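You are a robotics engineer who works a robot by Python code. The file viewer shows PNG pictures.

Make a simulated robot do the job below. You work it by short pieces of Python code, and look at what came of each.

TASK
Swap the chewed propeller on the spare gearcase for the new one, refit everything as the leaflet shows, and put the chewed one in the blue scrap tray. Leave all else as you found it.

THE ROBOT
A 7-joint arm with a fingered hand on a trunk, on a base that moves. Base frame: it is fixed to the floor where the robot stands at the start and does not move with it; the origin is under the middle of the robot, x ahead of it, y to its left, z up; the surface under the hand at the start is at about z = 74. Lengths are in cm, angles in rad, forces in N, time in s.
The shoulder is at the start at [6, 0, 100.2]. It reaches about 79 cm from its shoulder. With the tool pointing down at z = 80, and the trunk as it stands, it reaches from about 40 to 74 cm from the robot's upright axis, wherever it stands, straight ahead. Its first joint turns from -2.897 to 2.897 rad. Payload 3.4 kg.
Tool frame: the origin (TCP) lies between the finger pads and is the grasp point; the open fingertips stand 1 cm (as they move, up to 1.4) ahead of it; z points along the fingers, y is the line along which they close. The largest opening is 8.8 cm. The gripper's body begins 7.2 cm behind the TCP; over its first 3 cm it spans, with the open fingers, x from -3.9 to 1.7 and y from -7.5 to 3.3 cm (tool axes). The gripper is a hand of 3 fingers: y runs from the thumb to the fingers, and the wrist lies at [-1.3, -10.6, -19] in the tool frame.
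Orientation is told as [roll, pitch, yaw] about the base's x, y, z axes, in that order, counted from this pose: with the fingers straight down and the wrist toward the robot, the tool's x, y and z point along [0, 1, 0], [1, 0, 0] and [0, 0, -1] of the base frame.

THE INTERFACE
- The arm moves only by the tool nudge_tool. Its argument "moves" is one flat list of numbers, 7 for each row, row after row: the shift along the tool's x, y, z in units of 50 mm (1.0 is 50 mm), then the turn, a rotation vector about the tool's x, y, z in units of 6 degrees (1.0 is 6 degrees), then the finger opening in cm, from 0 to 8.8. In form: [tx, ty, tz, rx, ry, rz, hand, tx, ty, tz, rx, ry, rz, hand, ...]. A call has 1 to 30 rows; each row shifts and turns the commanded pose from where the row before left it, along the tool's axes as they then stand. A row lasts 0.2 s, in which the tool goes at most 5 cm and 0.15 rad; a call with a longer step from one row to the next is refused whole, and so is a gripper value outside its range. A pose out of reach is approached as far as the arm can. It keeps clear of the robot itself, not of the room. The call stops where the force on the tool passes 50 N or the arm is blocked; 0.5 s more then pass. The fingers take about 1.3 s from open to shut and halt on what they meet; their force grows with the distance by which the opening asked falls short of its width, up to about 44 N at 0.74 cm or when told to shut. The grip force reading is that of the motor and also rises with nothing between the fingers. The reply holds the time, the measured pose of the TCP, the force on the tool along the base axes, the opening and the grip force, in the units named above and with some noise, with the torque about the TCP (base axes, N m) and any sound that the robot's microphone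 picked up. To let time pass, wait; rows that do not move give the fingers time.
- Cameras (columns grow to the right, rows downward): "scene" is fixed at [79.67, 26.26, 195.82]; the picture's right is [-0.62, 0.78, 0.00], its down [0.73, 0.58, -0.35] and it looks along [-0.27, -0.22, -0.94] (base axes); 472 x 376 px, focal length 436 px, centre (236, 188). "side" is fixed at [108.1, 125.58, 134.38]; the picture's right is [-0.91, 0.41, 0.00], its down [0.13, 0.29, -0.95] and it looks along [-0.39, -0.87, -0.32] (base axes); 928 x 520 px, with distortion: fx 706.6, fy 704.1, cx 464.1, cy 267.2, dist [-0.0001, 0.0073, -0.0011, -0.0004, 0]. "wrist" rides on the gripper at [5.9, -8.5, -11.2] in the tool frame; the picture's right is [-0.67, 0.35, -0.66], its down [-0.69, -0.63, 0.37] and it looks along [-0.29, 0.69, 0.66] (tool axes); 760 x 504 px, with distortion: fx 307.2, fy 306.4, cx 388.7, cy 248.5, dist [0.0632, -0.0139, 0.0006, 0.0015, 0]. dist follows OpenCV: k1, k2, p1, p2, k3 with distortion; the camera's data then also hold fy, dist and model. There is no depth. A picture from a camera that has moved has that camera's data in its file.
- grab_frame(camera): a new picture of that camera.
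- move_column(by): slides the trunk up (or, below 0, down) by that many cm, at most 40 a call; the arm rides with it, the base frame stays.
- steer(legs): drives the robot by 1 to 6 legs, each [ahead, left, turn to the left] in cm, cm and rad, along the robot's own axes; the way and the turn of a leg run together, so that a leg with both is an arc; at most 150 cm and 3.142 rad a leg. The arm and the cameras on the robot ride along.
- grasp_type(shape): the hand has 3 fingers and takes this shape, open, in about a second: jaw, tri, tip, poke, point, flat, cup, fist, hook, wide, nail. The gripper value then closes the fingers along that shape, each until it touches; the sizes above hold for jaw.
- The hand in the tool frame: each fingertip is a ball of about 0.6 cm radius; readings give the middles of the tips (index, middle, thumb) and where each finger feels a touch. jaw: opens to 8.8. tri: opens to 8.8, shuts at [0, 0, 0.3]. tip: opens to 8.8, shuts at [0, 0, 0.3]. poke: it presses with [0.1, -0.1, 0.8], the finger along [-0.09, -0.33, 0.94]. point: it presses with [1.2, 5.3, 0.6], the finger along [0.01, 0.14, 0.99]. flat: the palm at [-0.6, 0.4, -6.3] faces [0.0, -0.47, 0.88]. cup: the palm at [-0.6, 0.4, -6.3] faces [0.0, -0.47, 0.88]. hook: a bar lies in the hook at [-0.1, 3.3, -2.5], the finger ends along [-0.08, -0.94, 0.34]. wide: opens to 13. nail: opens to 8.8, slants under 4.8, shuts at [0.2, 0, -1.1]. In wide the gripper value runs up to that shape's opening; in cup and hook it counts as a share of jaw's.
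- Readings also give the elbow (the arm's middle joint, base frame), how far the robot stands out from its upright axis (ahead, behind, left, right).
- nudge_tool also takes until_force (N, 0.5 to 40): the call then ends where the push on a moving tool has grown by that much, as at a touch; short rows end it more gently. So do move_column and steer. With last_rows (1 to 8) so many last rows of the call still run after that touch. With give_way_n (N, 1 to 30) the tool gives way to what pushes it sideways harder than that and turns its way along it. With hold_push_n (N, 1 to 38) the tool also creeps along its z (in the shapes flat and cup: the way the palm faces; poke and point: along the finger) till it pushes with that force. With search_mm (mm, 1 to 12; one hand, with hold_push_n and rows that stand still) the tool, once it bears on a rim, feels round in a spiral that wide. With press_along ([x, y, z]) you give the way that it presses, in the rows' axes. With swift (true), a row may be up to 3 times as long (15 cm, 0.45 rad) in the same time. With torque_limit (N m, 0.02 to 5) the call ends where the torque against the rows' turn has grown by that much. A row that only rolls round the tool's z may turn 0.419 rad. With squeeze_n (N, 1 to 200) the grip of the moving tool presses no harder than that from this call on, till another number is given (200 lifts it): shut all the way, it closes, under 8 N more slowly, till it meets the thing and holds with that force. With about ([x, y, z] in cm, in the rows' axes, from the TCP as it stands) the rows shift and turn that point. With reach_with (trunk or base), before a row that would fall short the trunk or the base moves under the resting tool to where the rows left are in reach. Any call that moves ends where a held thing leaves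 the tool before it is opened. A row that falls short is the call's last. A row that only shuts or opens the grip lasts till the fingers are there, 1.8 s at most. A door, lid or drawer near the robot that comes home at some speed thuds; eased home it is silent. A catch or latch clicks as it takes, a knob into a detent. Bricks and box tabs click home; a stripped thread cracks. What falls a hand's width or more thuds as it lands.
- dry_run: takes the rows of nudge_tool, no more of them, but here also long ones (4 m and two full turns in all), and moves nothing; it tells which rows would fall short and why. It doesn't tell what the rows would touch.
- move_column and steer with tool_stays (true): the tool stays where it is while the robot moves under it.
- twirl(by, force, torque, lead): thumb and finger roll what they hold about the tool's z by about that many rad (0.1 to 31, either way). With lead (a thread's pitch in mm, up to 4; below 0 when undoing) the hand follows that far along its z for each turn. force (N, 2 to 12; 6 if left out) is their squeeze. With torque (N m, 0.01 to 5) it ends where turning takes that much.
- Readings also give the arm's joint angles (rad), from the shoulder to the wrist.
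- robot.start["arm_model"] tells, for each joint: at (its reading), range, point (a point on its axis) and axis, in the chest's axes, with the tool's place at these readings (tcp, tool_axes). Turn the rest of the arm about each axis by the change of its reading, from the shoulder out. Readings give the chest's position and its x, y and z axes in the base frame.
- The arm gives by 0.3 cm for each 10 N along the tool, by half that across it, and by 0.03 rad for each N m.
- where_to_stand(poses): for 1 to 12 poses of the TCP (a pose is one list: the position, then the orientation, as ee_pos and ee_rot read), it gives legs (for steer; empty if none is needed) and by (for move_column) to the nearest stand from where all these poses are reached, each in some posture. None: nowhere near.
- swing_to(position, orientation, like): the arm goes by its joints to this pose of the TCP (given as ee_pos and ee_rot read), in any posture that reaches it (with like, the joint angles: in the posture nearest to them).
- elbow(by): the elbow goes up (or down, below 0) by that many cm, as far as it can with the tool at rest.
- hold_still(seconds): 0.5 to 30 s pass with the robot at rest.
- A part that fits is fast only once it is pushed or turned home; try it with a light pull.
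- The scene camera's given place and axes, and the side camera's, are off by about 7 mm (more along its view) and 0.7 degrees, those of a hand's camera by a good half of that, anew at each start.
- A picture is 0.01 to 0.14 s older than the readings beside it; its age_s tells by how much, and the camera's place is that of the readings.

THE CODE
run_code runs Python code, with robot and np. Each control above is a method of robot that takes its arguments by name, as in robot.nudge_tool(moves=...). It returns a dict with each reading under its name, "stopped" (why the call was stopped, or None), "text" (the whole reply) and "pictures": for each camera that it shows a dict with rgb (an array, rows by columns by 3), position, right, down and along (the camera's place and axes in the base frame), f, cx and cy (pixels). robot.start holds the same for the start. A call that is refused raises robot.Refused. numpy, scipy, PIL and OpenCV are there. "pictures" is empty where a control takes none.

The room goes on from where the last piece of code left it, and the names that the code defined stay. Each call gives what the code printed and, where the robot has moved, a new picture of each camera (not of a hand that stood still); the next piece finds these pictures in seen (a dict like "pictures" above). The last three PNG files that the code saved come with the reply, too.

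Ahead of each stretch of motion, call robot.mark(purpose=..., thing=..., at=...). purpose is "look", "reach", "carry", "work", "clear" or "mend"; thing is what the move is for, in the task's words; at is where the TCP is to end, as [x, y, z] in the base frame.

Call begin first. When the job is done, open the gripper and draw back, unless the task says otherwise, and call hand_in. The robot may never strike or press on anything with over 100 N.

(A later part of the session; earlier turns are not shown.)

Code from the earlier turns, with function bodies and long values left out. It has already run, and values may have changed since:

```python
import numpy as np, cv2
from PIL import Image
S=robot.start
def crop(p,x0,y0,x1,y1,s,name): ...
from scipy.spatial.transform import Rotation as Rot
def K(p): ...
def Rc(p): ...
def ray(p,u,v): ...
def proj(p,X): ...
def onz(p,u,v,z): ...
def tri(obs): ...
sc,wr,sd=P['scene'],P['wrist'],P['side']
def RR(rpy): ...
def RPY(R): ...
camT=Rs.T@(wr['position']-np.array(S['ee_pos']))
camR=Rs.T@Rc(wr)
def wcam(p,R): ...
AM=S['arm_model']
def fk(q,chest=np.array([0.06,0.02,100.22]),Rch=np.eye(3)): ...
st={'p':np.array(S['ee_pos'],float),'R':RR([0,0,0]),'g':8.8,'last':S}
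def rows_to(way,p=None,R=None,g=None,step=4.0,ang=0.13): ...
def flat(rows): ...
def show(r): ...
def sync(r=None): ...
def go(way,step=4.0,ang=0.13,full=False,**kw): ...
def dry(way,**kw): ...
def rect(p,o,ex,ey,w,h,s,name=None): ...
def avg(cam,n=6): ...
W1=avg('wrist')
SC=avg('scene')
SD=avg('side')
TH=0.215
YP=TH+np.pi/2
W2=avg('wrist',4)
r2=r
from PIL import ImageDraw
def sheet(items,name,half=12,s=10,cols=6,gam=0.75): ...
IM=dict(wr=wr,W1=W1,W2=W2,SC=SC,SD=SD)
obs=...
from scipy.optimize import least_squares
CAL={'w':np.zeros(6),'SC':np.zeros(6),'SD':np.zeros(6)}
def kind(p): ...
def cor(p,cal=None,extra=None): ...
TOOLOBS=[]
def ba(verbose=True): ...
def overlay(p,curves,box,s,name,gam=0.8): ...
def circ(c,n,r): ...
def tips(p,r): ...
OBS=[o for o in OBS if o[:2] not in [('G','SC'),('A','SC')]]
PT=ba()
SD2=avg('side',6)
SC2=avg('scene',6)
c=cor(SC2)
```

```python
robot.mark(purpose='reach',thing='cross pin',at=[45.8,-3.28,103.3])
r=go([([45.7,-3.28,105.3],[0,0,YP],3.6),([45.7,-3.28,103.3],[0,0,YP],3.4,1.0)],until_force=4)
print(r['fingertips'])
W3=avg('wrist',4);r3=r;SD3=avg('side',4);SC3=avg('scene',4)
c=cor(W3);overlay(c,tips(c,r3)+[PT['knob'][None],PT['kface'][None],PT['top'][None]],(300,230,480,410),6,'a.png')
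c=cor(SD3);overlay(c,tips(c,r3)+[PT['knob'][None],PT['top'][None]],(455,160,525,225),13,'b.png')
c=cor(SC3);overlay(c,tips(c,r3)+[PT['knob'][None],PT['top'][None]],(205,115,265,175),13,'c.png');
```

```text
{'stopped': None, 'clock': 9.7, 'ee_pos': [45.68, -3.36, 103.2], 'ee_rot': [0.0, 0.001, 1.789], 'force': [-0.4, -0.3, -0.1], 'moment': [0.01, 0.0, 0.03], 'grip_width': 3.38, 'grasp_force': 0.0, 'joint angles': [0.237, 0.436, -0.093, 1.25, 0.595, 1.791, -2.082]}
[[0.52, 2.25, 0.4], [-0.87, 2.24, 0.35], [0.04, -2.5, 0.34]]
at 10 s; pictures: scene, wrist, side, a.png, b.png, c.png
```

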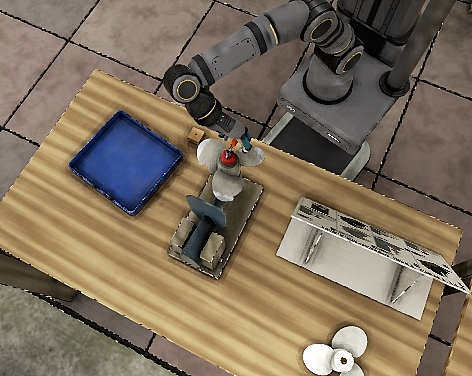

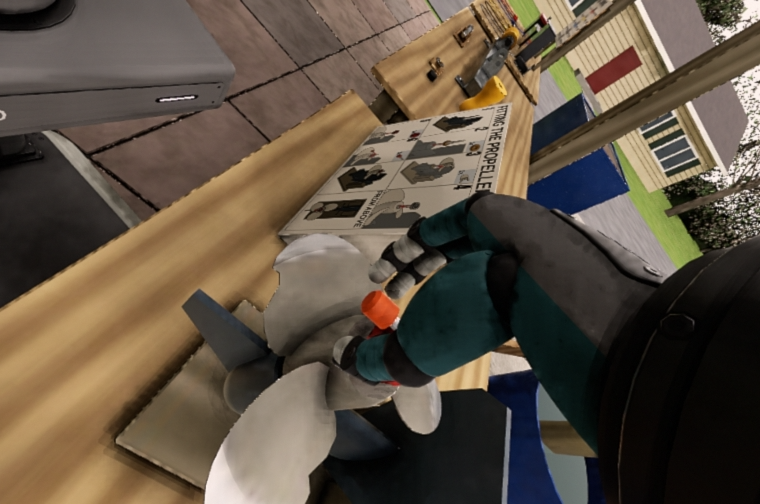

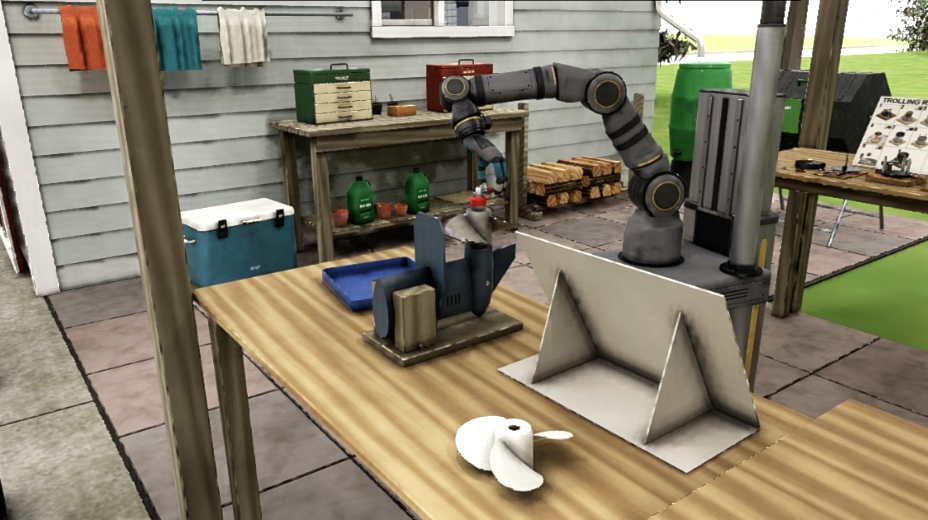

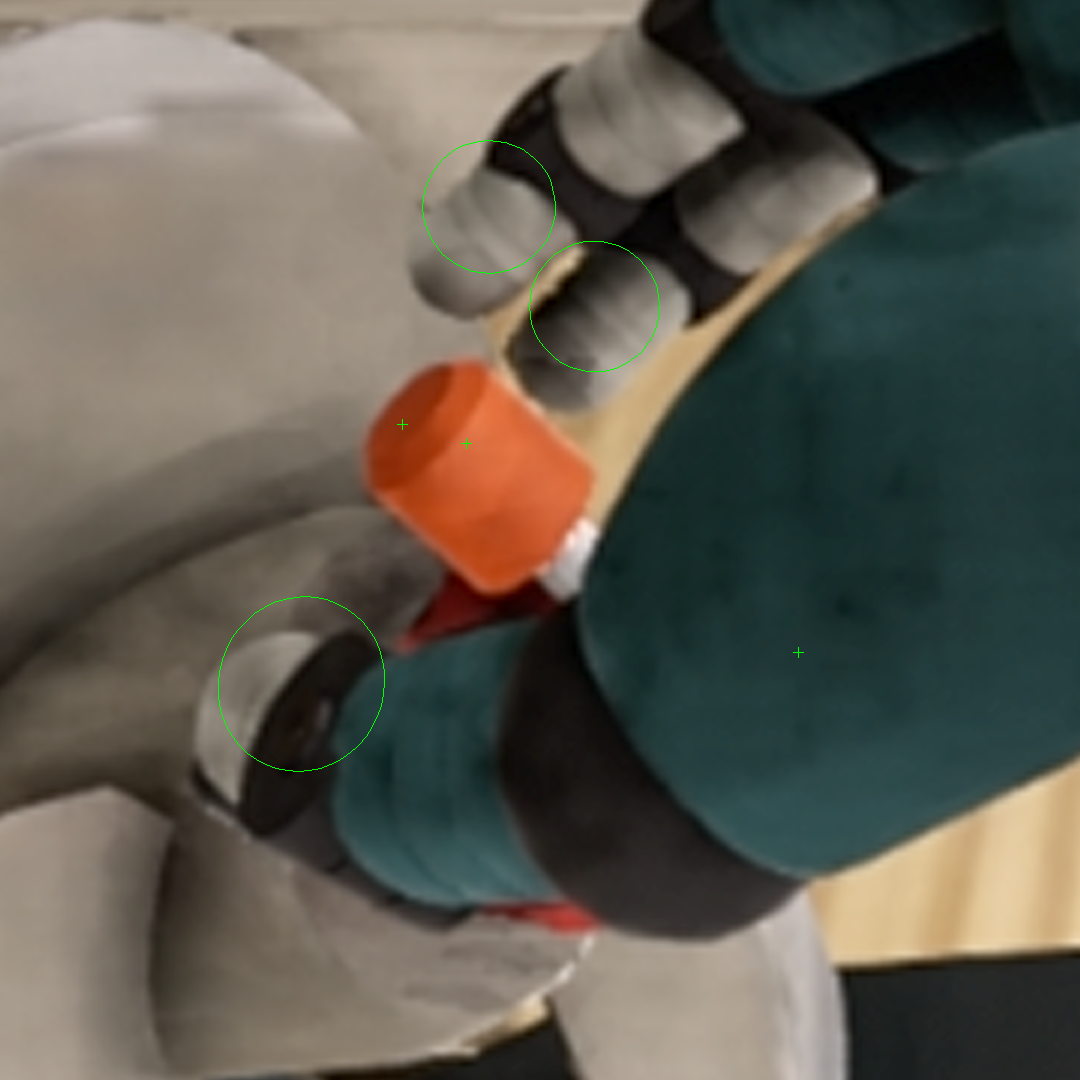

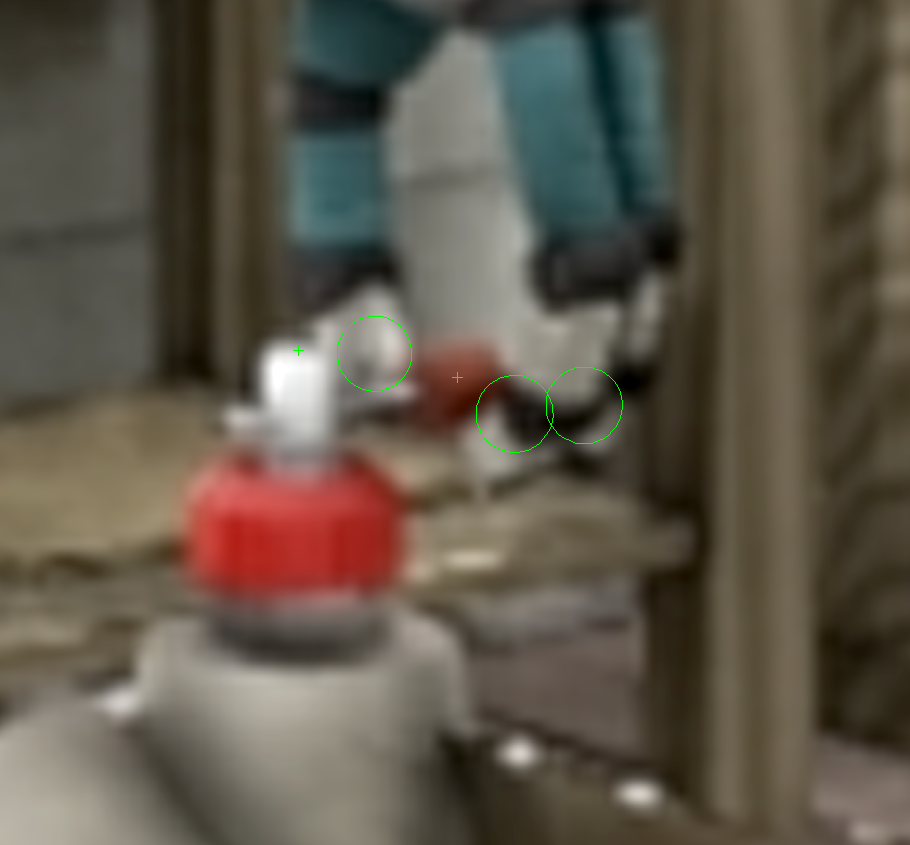

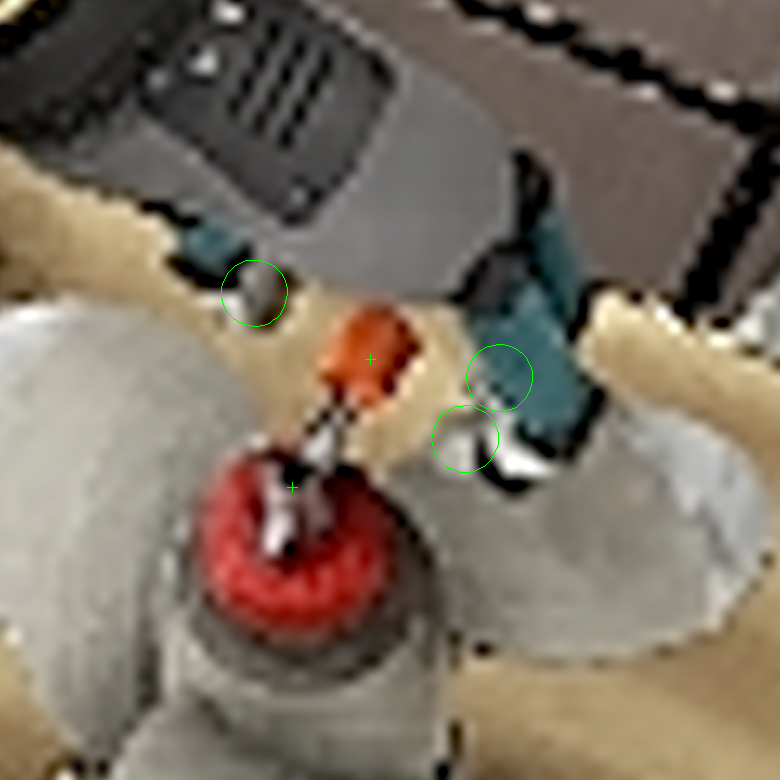

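```python
for i in range(4):
    q=robot.grab_frame(camera='wrist');p=q['pictures']['wrist']
    print(q.get('clock'),q.get('ee_pos'),q.get('ee_rot'),p['position'],p['along'])
print(q['text'])
def toolpose(p):
    R=Rc(p)@camR.T; return p['position']-R@camT,R
for w in (wr,W1,W2,W3): a,b=toolpose(w);print(a,RPY(b))
```

```text
None None None [ 41.94 -13.04 114.47] [ 0.13   0.739 -0.661]
None None None [ 41.94 -13.04 114.47] [ 0.13   0.739 -0.661]
None None None [ 41.94 -13.04 114.47] [ 0.13   0.739 -0.661]
None None None [ 41.94 -13.04 114.47] [ 0.13   0.739 -0.661]
taken
[ 39.42 -17.18 115.09] [ 0.    -0.001  0.   ]
[ 33.283  24.863 117.044] [-0.421 -0.002  0.909]
[ 44.744  -3.325 108.514] [ 0.001 -0.001  1.788]
[ 45.809  -3.539 103.39 ] [ 0.001 -0.     1.787]
at 10 s; pictures: none, as the robot has not moved
```

```python
for rr,w in ((S,wr),(r2,W2),(r3,W3)):
    p=rr['pictures'].get('wrist'); R=RR(rr['ee_rot'])
    print(list(rr['pictures']), None if p is None else (p['position'],R.T@(p['position']-rr['ee_pos'])), w['position'],R.T@(w['position']-rr['ee_pos']))
print(seen['wrist']['position'])
q=robot.dry_run(moves=[0,0,0,0,0,0,3.4]);print(q.keys(),q['text'])
print(r3['text'])
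for rr in (r2,r3):
    print(fk(rr['joint angles'],np.array(rr['chest position']),np.array(rr['chest axes']).T)[0],rr['ee_pos'])
```

```text
['scene', 'wrist', 'side'] (array([ 30.96, -11.36, 126.16]), array([  5.82 ,  -8.449, -11.078])) [ 30.96 -11.36 126.16] [  5.82   -8.449 -11.078]
[] None [ 40.9  -12.84 119.59] [  5.958  -8.613 -11.179]
[] None [ 41.94 -13.04 114.47] [  5.747  -8.652 -11.261]
[ 41.94 -13.04 114.47]
dict_keys(['stopped', 'text', 'every row is in reach', 'fingertips at the last pose, as now bent (base frame)', 'pictures']) every row is in reach
fingertips at the last pose, as now bent (base frame): [[44.7, -1.2, 102.8], [46.1, -0.9, 102.8], [46.2, -5.7, 102.9]]
clock: 9.7
ee_pos: [45.68, -3.36, 103.2]
ee_rot: [0.0, 0.001, 1.789]
force: [-0.4, -0.3, -0.1]
moment: [0.01, 0.0, 0.03]
grip_width: 3.38
grasp_force: 0.0
shape: jaw
fingertips: [[0.52, 2.25, 0.4], [-0.87, 2.24, 0.35], [0.04, -2.5, 0.34]]
joint angles: [0.237, 0.436, -0.093, 1.25, 0.595, 1.791, -2.082]
elbow: [19.63, -3.46, 122.29]
joints allow a turn about the tool's z of: [4.014, -0.349]
trunk travel left (down, up): [-47.5, 11.5]
robot x, y, heading: [-0.07, 0.12, -0.002]
stands out: [54.2, 24.5, 24.0, 23.7]
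chest position: [-0.04, -0.0, 100.06]
chest axes: [[1.0, 0.0, 0.0001], [0.0, 1.0, -0.0003], [-0.0001, 0.0003, 1.0]]
[ 44.783  -3.255 108.339] [44.85, -3.13, 108.42]
[ 45.774  -3.468 103.132] [45.68, -3.36, 103.2]
at 10 s; pictures: scene, wrist, side
```

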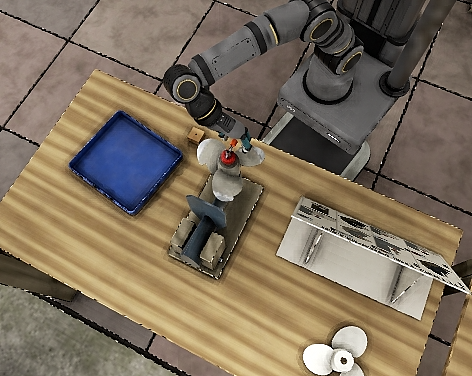

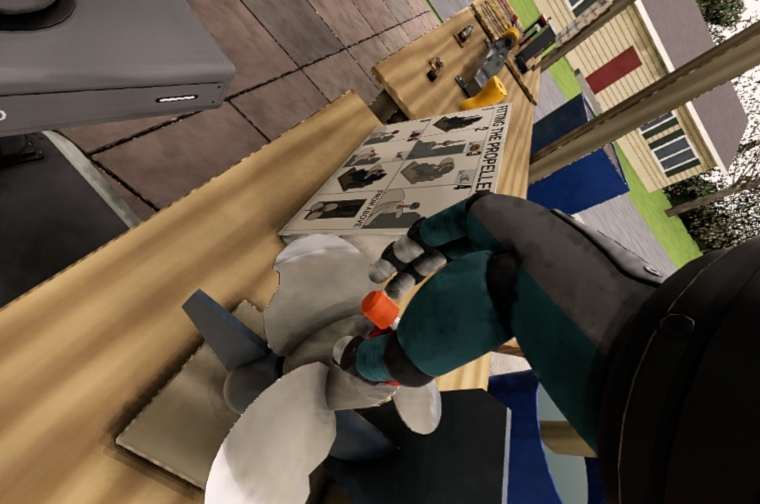

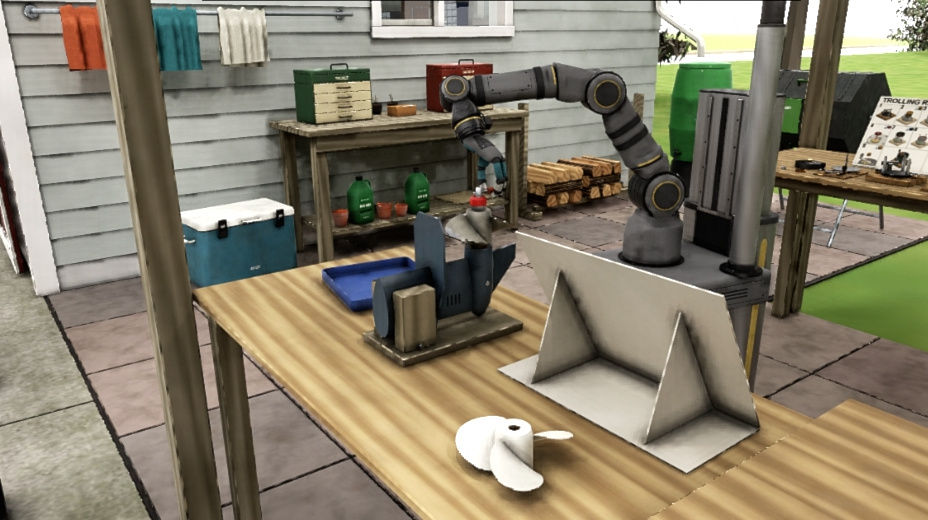

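```python
camT=np.array([5.86,-8.54,-11.18])
IM['W3']=W3
def edgepts(p,score,box,thr,s=4):
    x0,y0,x1,y1=box
    im=cv2.warpAffine(p['rgb'].astype(np.float32),np.array([[1/s,0,x0],[0,1/s,y0]]),((x1-x0)*s,(y1-y0)*s),flags=cv2.INTER_CUBIC|cv2.WARP_INVERSE_MAP)
    m=(score(im)>thr).astype(np.uint8)
    cs,_=cv2.findContours(m,cv2.RETR_EXTERNAL,cv2.CHAIN_APPROX_NONE);c=max(cs,key=cv2.contourArea)
    return c[::3,0]/s+[x0,y0]
def orange(im): return np.minimum((im[...,0]-im[...,2]-60)/1.0,(im[...,1]-im[...,2]-8)*4)
def hulld(uv,pts):
    h=cv2.convexHull(uv.astype(np.float32),returnPoints=False)[:,0];H=uv[h];e=np.roll(H,-1,0)-H;n=np.c_[e[:,1],-e[:,0]];n/=np.linalg.norm(n,axis=1)[:,None]+1e-12
    n*=np.sign(((H-H.mean(0))*n).sum(1))[:,None]
    return ((pts[:,None]-H[None])*n[None]).sum(2).max(1)
def cyl(c,d,r,h,ch=0.12):
    d=np.array(d,float)/np.linalg.norm(d);c=np.array(c)
    return [circ(c+d*h,d,r-ch),circ(c+d*(h-ch),d,r),circ(c-d*(h-ch),d,r),circ(c-d*h,d,r-ch)]
EK={'wr':edgepts(wr,orange,(160,143,202,180),40),'W2':edgepts(W2,orange,(310,322,352,364),40),'W3':edgepts(W3,orange,(355,284,405,334),40)}
EK['W2']=EK['W2'][(EK['W2']-[331,351])@np.array([1,0.9])<-2]
def fk_(x): 
    d=[np.cos(x[5]),np.sin(x[5]),0]
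    return np.concatenate([hulld(proj(cor(IM[k]),np.vstack(cyl(x[:3],d,x[3],x[4]))),e) for k,e in EK.items()]+[[(x[5]-TH)/0.01]])
s=least_squares(fk_,[45.9,-3.3,102.9,.75,.75,TH],loss='soft_l1',f_scale=.5,diff_step=1e-4);print(s.x,np.std(s.fun));kx=s.x
ims=[overlay(cor(IM[k]),cyl(kx[:3],[np.cos(kx[5]),np.sin(kx[5]),0],kx[3],kx[4]),(int(e[:,0].mean())-25,int(e[:,1].mean())-25,int(e[:,0].mean())+25,int(e[:,1].mean())+25),9,None) for k,e in EK.items()]
Image.fromarray(np.hstack([np.array(i) for i in ims])).save('a.png')
tp,tR=toolpose(W3);print(tp,tR.T@(kx[:3]-tp))
```

```text
[ 46.241  -3.171 102.707   0.703   0.755   0.228] 1.656859585133946
[ 45.828  -3.442 103.289] [-0.461  0.176  0.581]
at 10 s; pictures: a.png
```

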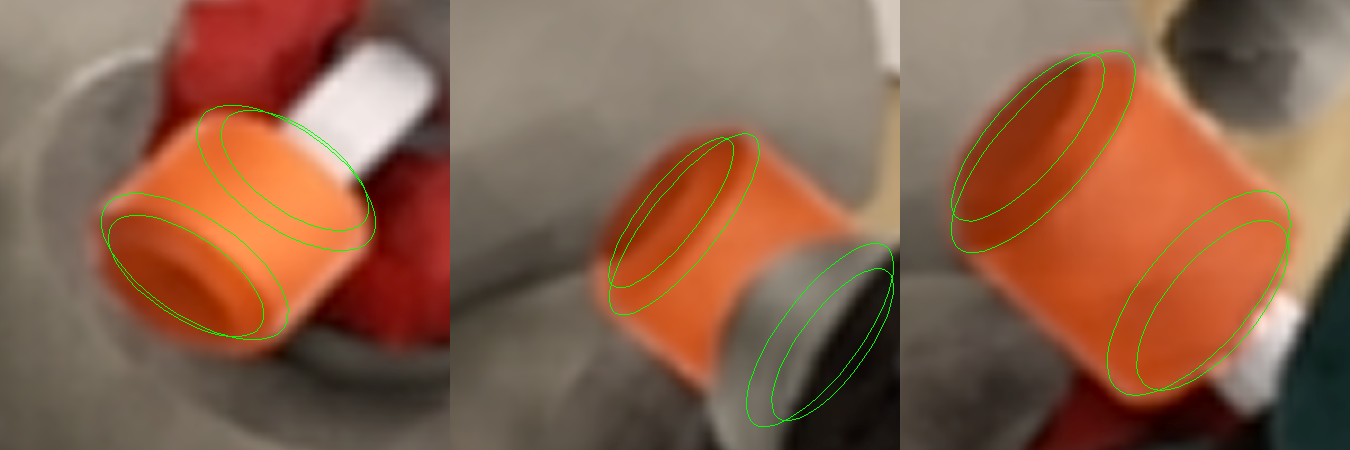

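```python
org={k:np.array([int(e[:,0].mean())-25,int(e[:,1].mean())-25]) for k,e in EK.items()}
EK2={'wr':[(88,240),(97,205),(130,172),(175,130),(205,110),(240,108),(280,125),(330,165),(365,200),(374,228),(355,258),(310,310),(275,345),(240,357),(190,348),(140,322),(105,285)],
'W2':[(143,275),(150,230),(185,178),(235,140),(280,127),(305,132),(350,170),(398,213),(160,310),(200,345),(250,385)],
'W3':[(48,205),(55,160),(95,105),(150,62),(200,48),(232,55),(280,100),(340,160),(385,200),(400,235),(380,285),(325,355),(280,398),(240,410),(205,392),(140,330),(75,265)]}
EK2={k:np.array(v)/9+org[k] for k,v in EK2.items()}
def fk_(x): 
    d=[np.cos(x[5]),np.sin(x[5]),0]
    return np.concatenate([hulld(proj(cor(IM[k]),np.vstack(cyl(x[:3],d,x[3],x[4],x[6]))),e) for k,e in EK2.items()]+[[(x[5]-TH)/0.01]])
s=least_squares(fk_,[45.9,-3.3,102.9,.75,.75,TH,.12],loss='soft_l1',f_scale=.5,diff_step=1e-4);print(s.x,np.std(s.fun));kx=s.x
ims=[overlay(cor(IM[k]),cyl(kx[:3],[np.cos(kx[5]),np.sin(kx[5]),0],kx[3],kx[4],kx[6]),(*org[k],*(org[k]+50)),9,None) for k,e in EK.items()]
Image.fromarray(np.hstack([np.array(i) for i in ims])).save('a.png')
print(tp,tR.T@(kx[:3]-tp))
```

```text
[ 46.227  -3.136 102.614   0.731   0.791   0.215   0.103] 0.6431371198397443
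[ 45.828  -3.442 103.289] [-0.455  0.213  0.674]
at 10 s; pictures: a.png
```

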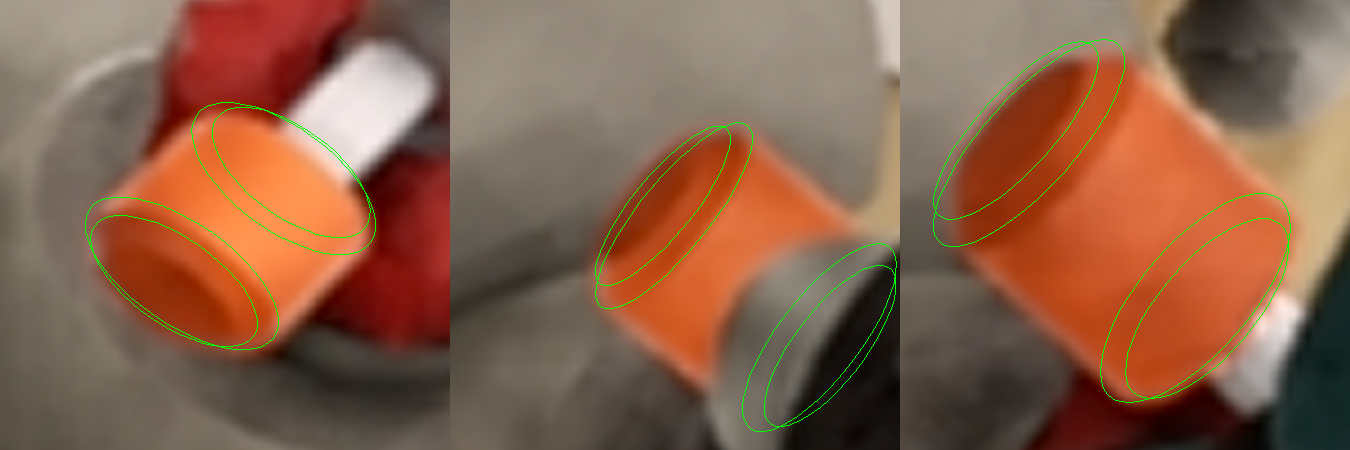

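```python
def here(n=1):
    w=avg('wrist',n);p,R=toolpose(w);return w,p,R
robot.mark(purpose='reach',thing='cross pin',at=[45.95,-3.05,103.1])
tgt=st['p']+tR@np.array([-0.28,0.18,0.2])
r=go([(tgt,None,2.6),(None,None,0.0)],squeeze_n=14,full=True)
W4,p4,R4=here(4);r4=r;print(p4,RPY(R4),st['p'])
c=cor(W4);overlay(c,tips(c,r4)+cyl(kx[:3],[np.cos(kx[5]),np.sin(kx[5]),0],kx[3],kx[4],kx[6]),(320,250,440,370),8,'a.png');
```

```text
clock: 11.8
ee_pos: [46.03, -3.2, 102.75]
ee_rot: [0.0, 0.001, 1.788]
force: [2.1, -1.1, 0.5]
moment: [-0.01, 0.02, -0.06]
grip_width: 0.35
grasp_force: 13.9
shape: jaw
fingertips: [[0.71, 0.47, 0.36], [-1.03, 0.3, 0.21], [0.05, -0.83, 0.07]]
touch: [[0.68, 0.67, -0.34], [-0.61, 0.45, -0.09], [0.1, -0.63, -0.42]]
joint angles: [0.232, 0.443, -0.091, 1.25, 0.597, 1.78, -2.08]
elbow: [19.8, -3.45, 122.25]
joints allow a turn about the tool's z of: [4.014, -0.349]
trunk travel left (down, up): [-47.5, 11.5]
robot x, y, heading: [-0.07, 0.12, -0.002]
stands out: [54.4, 24.5, 23.9, 23.7]
chest position: [0.0, -0.01, 100.06]
chest axes: [[1.0, -0.0001, -0.0004], [0.0001, 1.0, -0.0002], [0.0004, 0.0002, 1.0]]
[ 46.048  -3.309 102.889] [0.002 0.    1.787] [ 45.935  -3.044 103.1  ]
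at 12 s; pictures: scene, wrist, side, a.png
```

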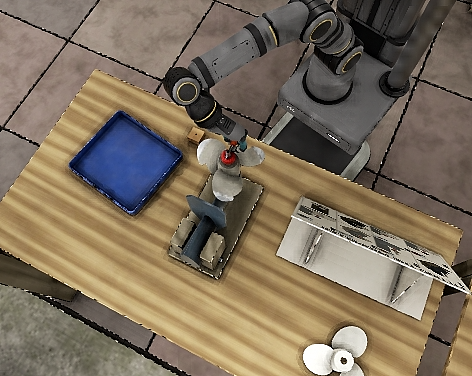

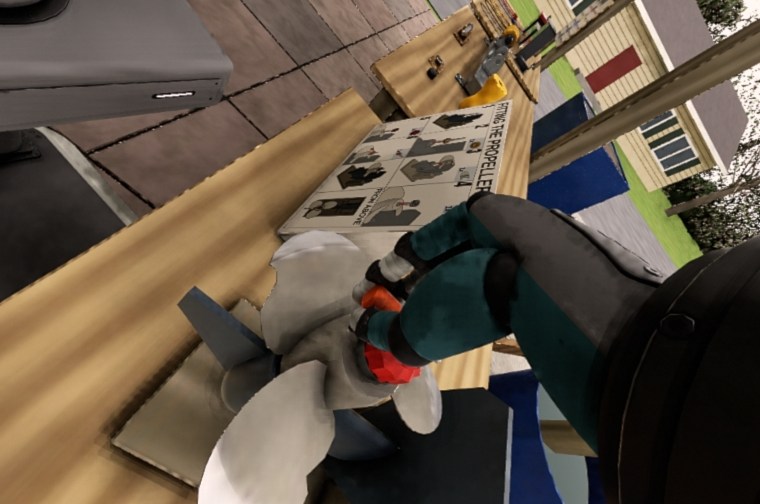

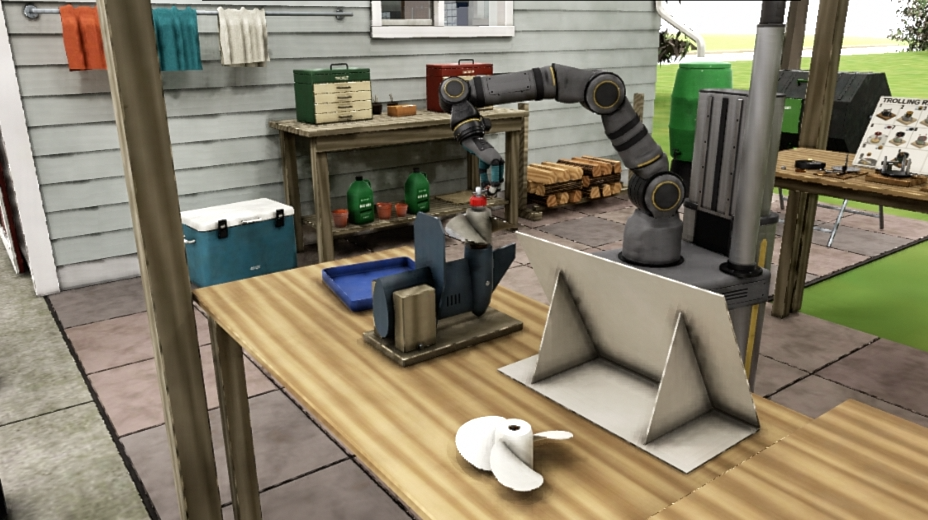

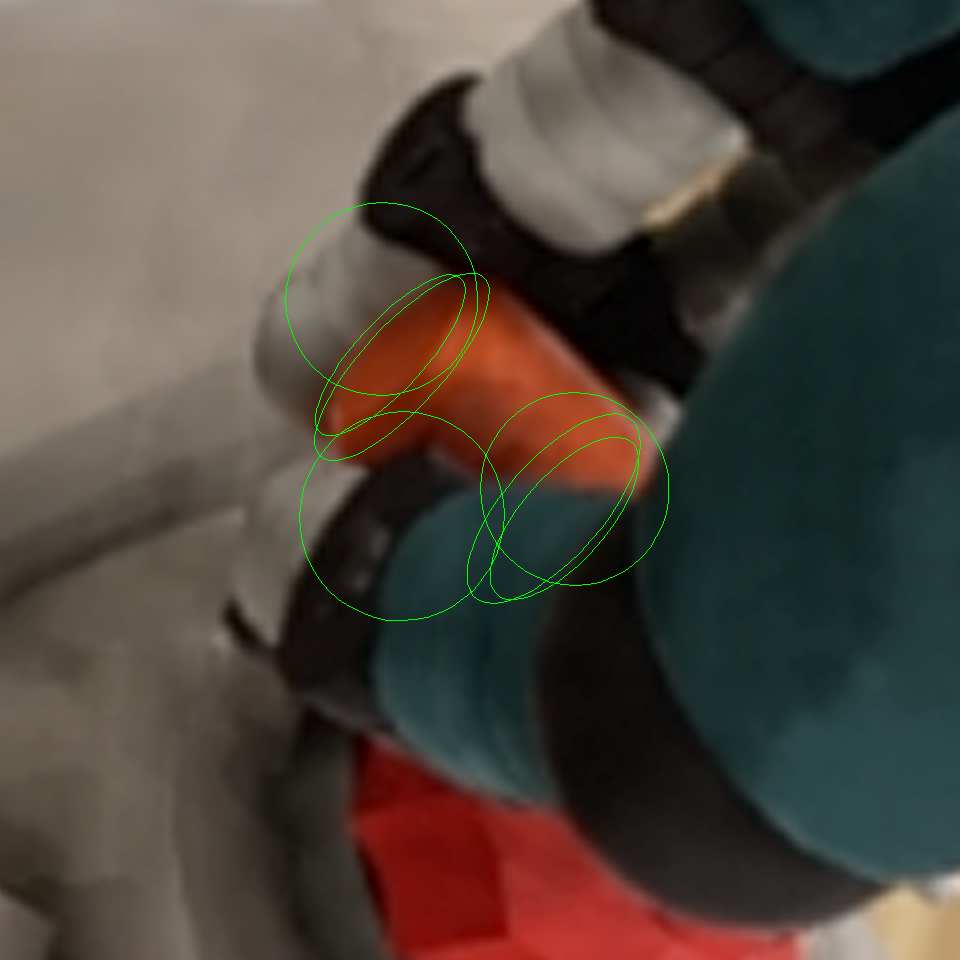

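```python
def tips(p,r,pose=None):
    tp,tR=pose if pose is not None else (np.array(r['ee_pos']),RR(r['ee_rot']))
    return [circ(c,c-p['position'],.6) for c in [tp+tR@t for t in r['fingertips']]]
SD4=avg('side',8);SC4=avg('scene',8)
a=overlay(cor(SD4),tips(cor(SD4),r4,(p4,R4)),(465,170,515,215),14,None,0.65);b=overlay(cor(SD),[],(465,170,515,215),14,None,0.65)
Image.fromarray(np.hstack([a,b])).save('a.png')
a=overlay(cor(SC4),tips(cor(SC4),r4,(p4,R4)),(210,120,260,170),14,None,0.65);b=overlay(cor(SC),[],(210,120,260,170),14,None,0.65)
Image.fromarray(np.hstack([a,b])).save('b.png')
overlay(cor(W4),[],(320,230,470,380),7,'c.png',0.55);
```

```text
at 12 s; pictures: a.png, b.png, c.png
```

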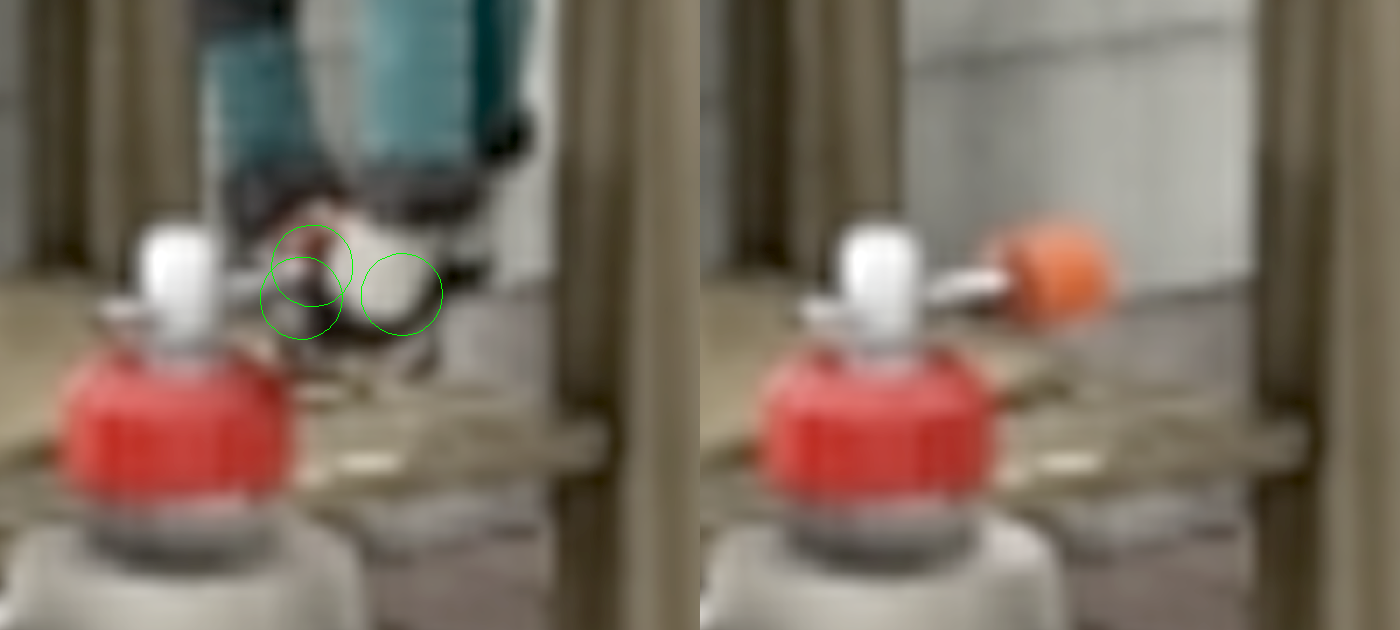

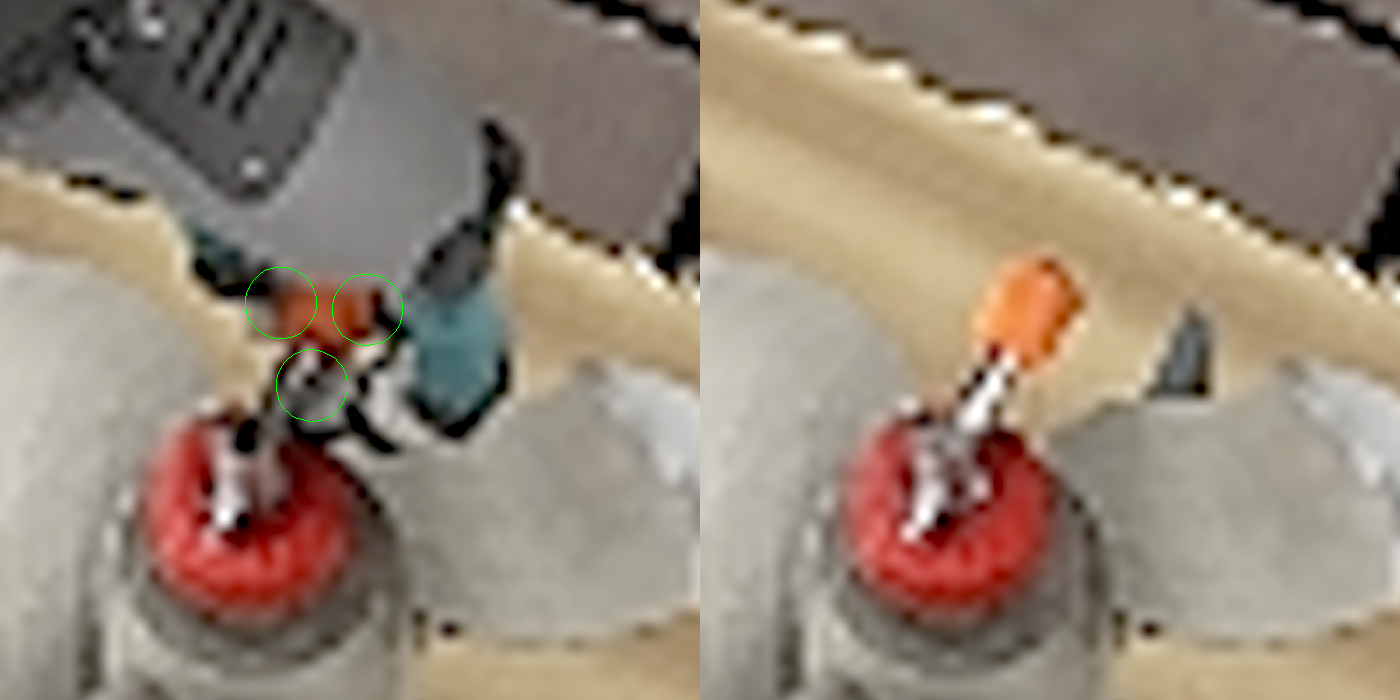

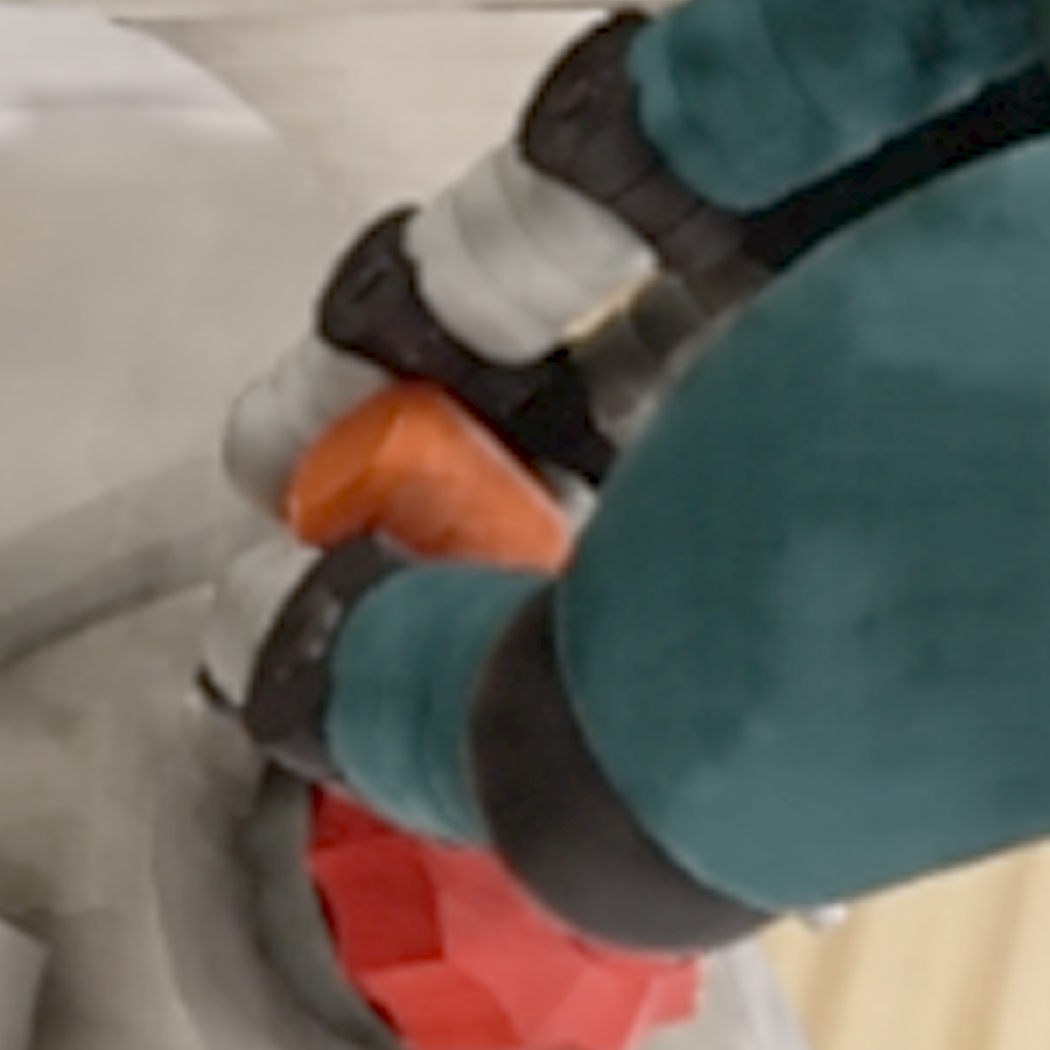

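```python
dP=np.array([np.cos(TH),np.sin(TH),0]);tP=np.array([-np.sin(TH),np.cos(TH),0])
tgt=st['p']-dP*3.2
robot.mark(purpose='work',thing='cross pin',at=list(tgt))
r=go([(tgt,None,0.0,0.5)],until_force=14,full=True)
W5,p5,R5=here(4);r5=r;print(p5,RPY(R5),st['p'])
SD5=avg('side',8);SC5=avg('scene',8)
a=overlay(cor(SD5),[],(465,165,525,215),12,None,0.65);b=overlay(cor(SC5),[],(210,115,260,165),12,None,0.65)
Image.fromarray(np.hstack([a,b])).save('a.png')
overlay(cor(W5),[],(320,250,490,420),6,'b.png',0.6);
```

```text
clock: 13.5
ee_pos: [43.81, -3.66, 103.08]
ee_rot: [0.0, 0.001, 1.789]
force: [-1.1, -0.2, 0.0]
moment: [0.0, 0.05, 0.03]
grip_width: 0.0
grasp_force: 8.8
shape: jaw
fingertips: [[0.52, 0.12, 0.33], [-0.87, 0.24, 0.31], [-0.09, -0.34, 0.1]]
joint angles: [0.246, 0.361, -0.096, 1.361, 0.581, 1.768, -2.115]
elbow: [18.01, -3.11, 123.24]
joints allow a turn about the tool's z of: [4.189, -0.524]
trunk travel left (down, up): [-47.5, 11.5]
robot x, y, heading: [-0.07, 0.12, -0.002]
stands out: [52.4, 24.5, 24.0, 23.7]
chest position: [-0.05, 0.01, 100.06]
chest axes: [[1.0, 0.0, 0.0002], [0.0, 1.0, -0.0003], [-0.0002, 0.0003, 1.0]]
stopped in row 7: the held thing left the tool; the commanded pose is now the measured one
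[ 43.843  -3.652 103.107] [0.001 0.001 1.789] [ 43.81  -3.66 103.08]
at 14 s; pictures: scene, wrist, side, a.png, b.png
```

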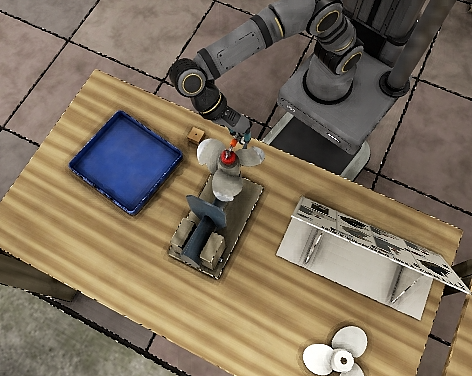

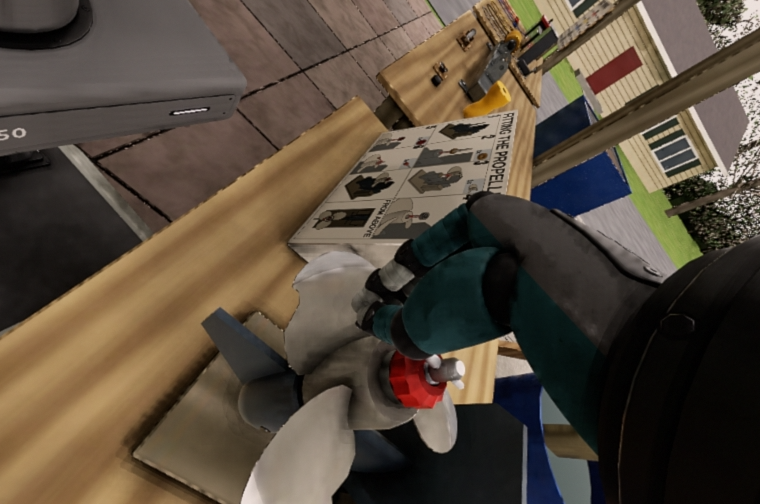

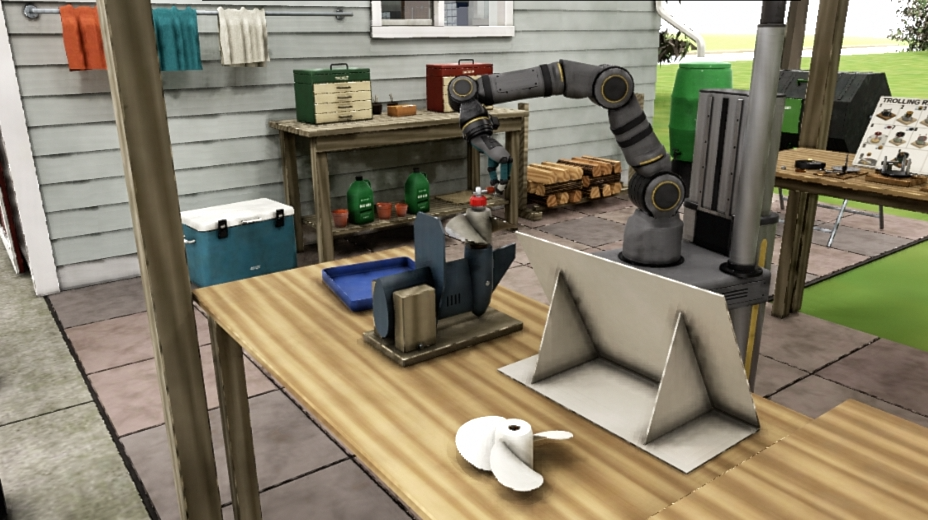

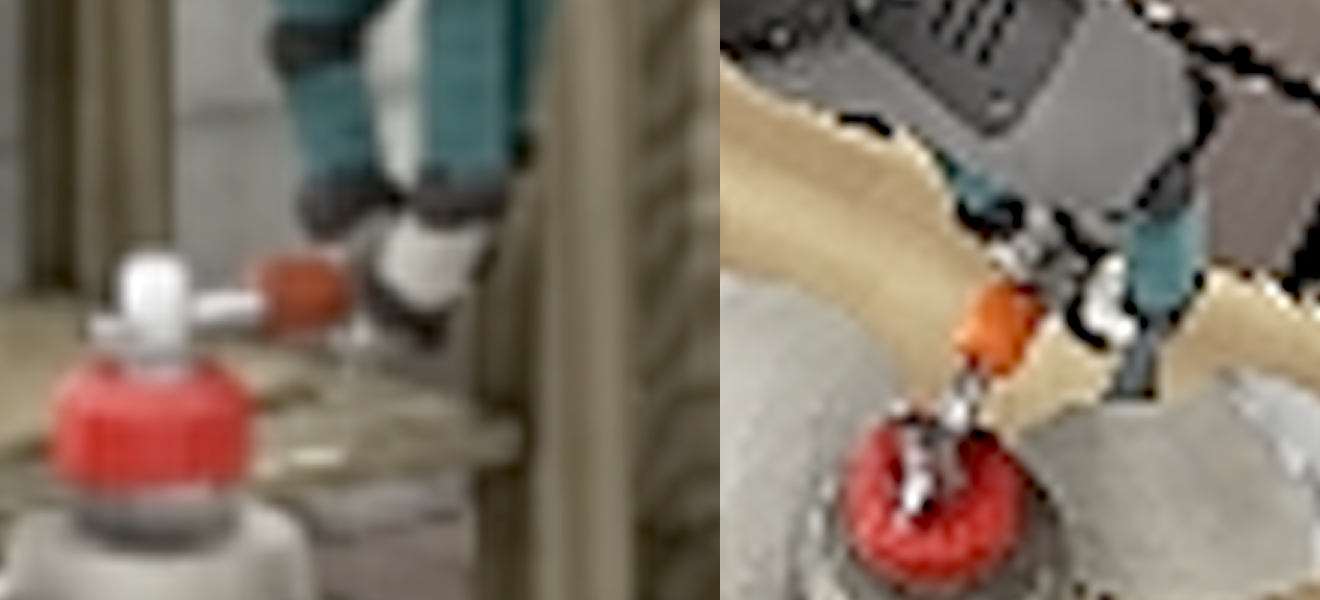

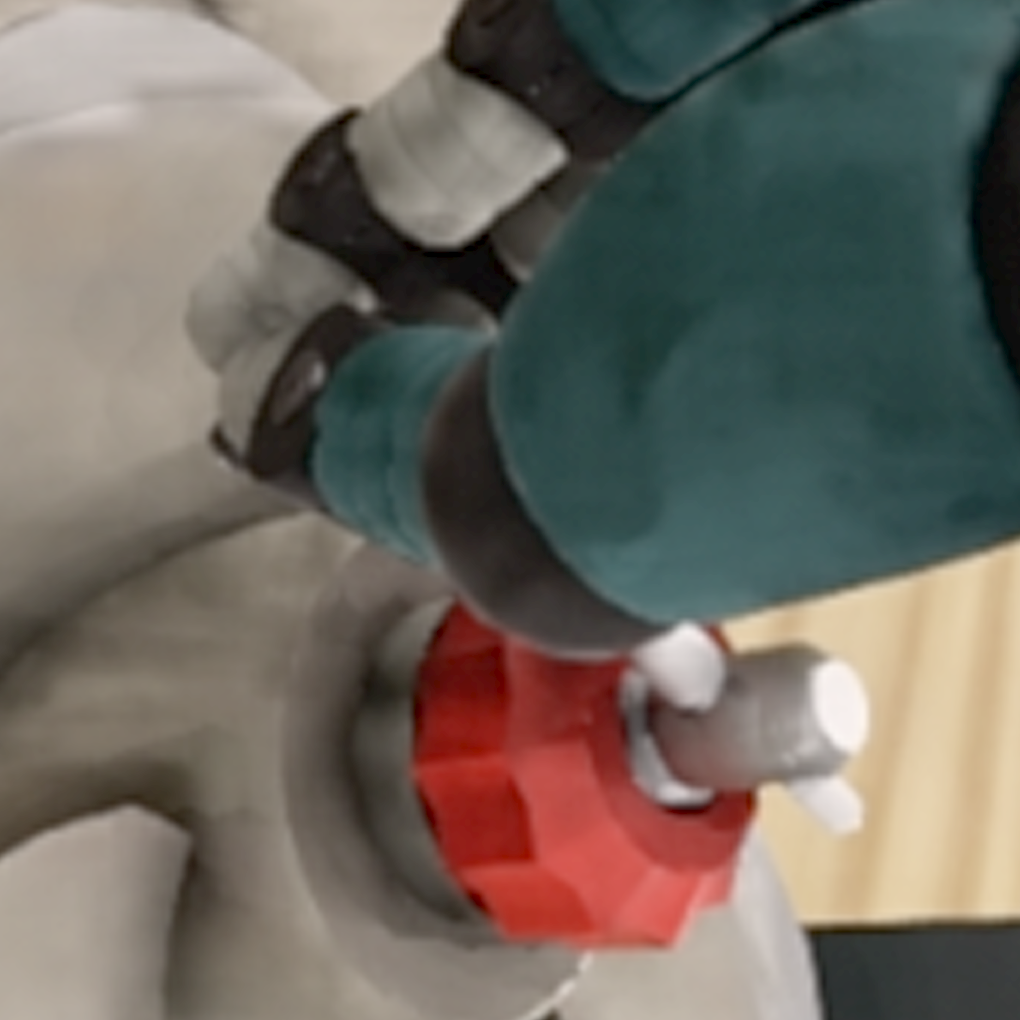

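```python
def fkax(rr):
    q=rr['joint angles'];chest=np.array(rr['chest position']);Rch=np.array(rr['chest axes']).T
    R=np.eye(3);t=np.zeros(3);out=[]
    for i in range(7):
        a=np.array(AM['axis'][i]);a=a/np.linalg.norm(a);c=np.array(AM['point'][i])
        out.append((chest+Rch@(R@c+t),Rch@R@a))
        Ri=Rot.from_rotvec(a*(q[i]-AM['at'][i])).as_matrix();t=R@(c-Ri@c)+t;R=R@Ri
    return out
items=[]
for nm,p,rr in (('sd',sd,S),('SD2',SD2,r2),('SD5',SD5,r5),('sc',sc,S),('SC2',SC2,r2),('SC5',SC5,r5)):
    IM[nm]=p;A=fkax(rr);print(nm,A[3][0],rr['elbow'],rr['chest position'])
    for j,d in ((1,5.5),(3,5),(5,4)):
        c,a=A[j];sg=np.sign(a@(p['position']-c));u,v=proj(cor(p),c+sg*d*a)[0]
        items.append((f'{nm} j{j} {sg}',p,u,v))
sheet(items,'a.png',half=22,s=5,cols=6)
```

```text
sd [  4.883   0.003 126.492] [5.0, 0.13, 126.11] [0.06, 0.02, 100.22]
SD2 [ 19.02   -3.528 122.639] [18.96, -3.77, 122.46] [-0.05, 0.01, 100.06]
SD5 [ 17.956  -3.353 123.246] [18.01, -3.11, 123.24] [-0.05, 0.01, 100.06]
sc [  4.883   0.003 126.492] [5.0, 0.13, 126.11] [0.06, 0.02, 100.22]
SC2 [ 19.02   -3.528 122.639] [18.96, -3.77, 122.46] [-0.05, 0.01, 100.06]
SC5 [ 17.956  -3.353 123.246] [18.01, -3.11, 123.24] [-0.05, 0.01, 100.06]
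at 14 s; pictures: a.png
```

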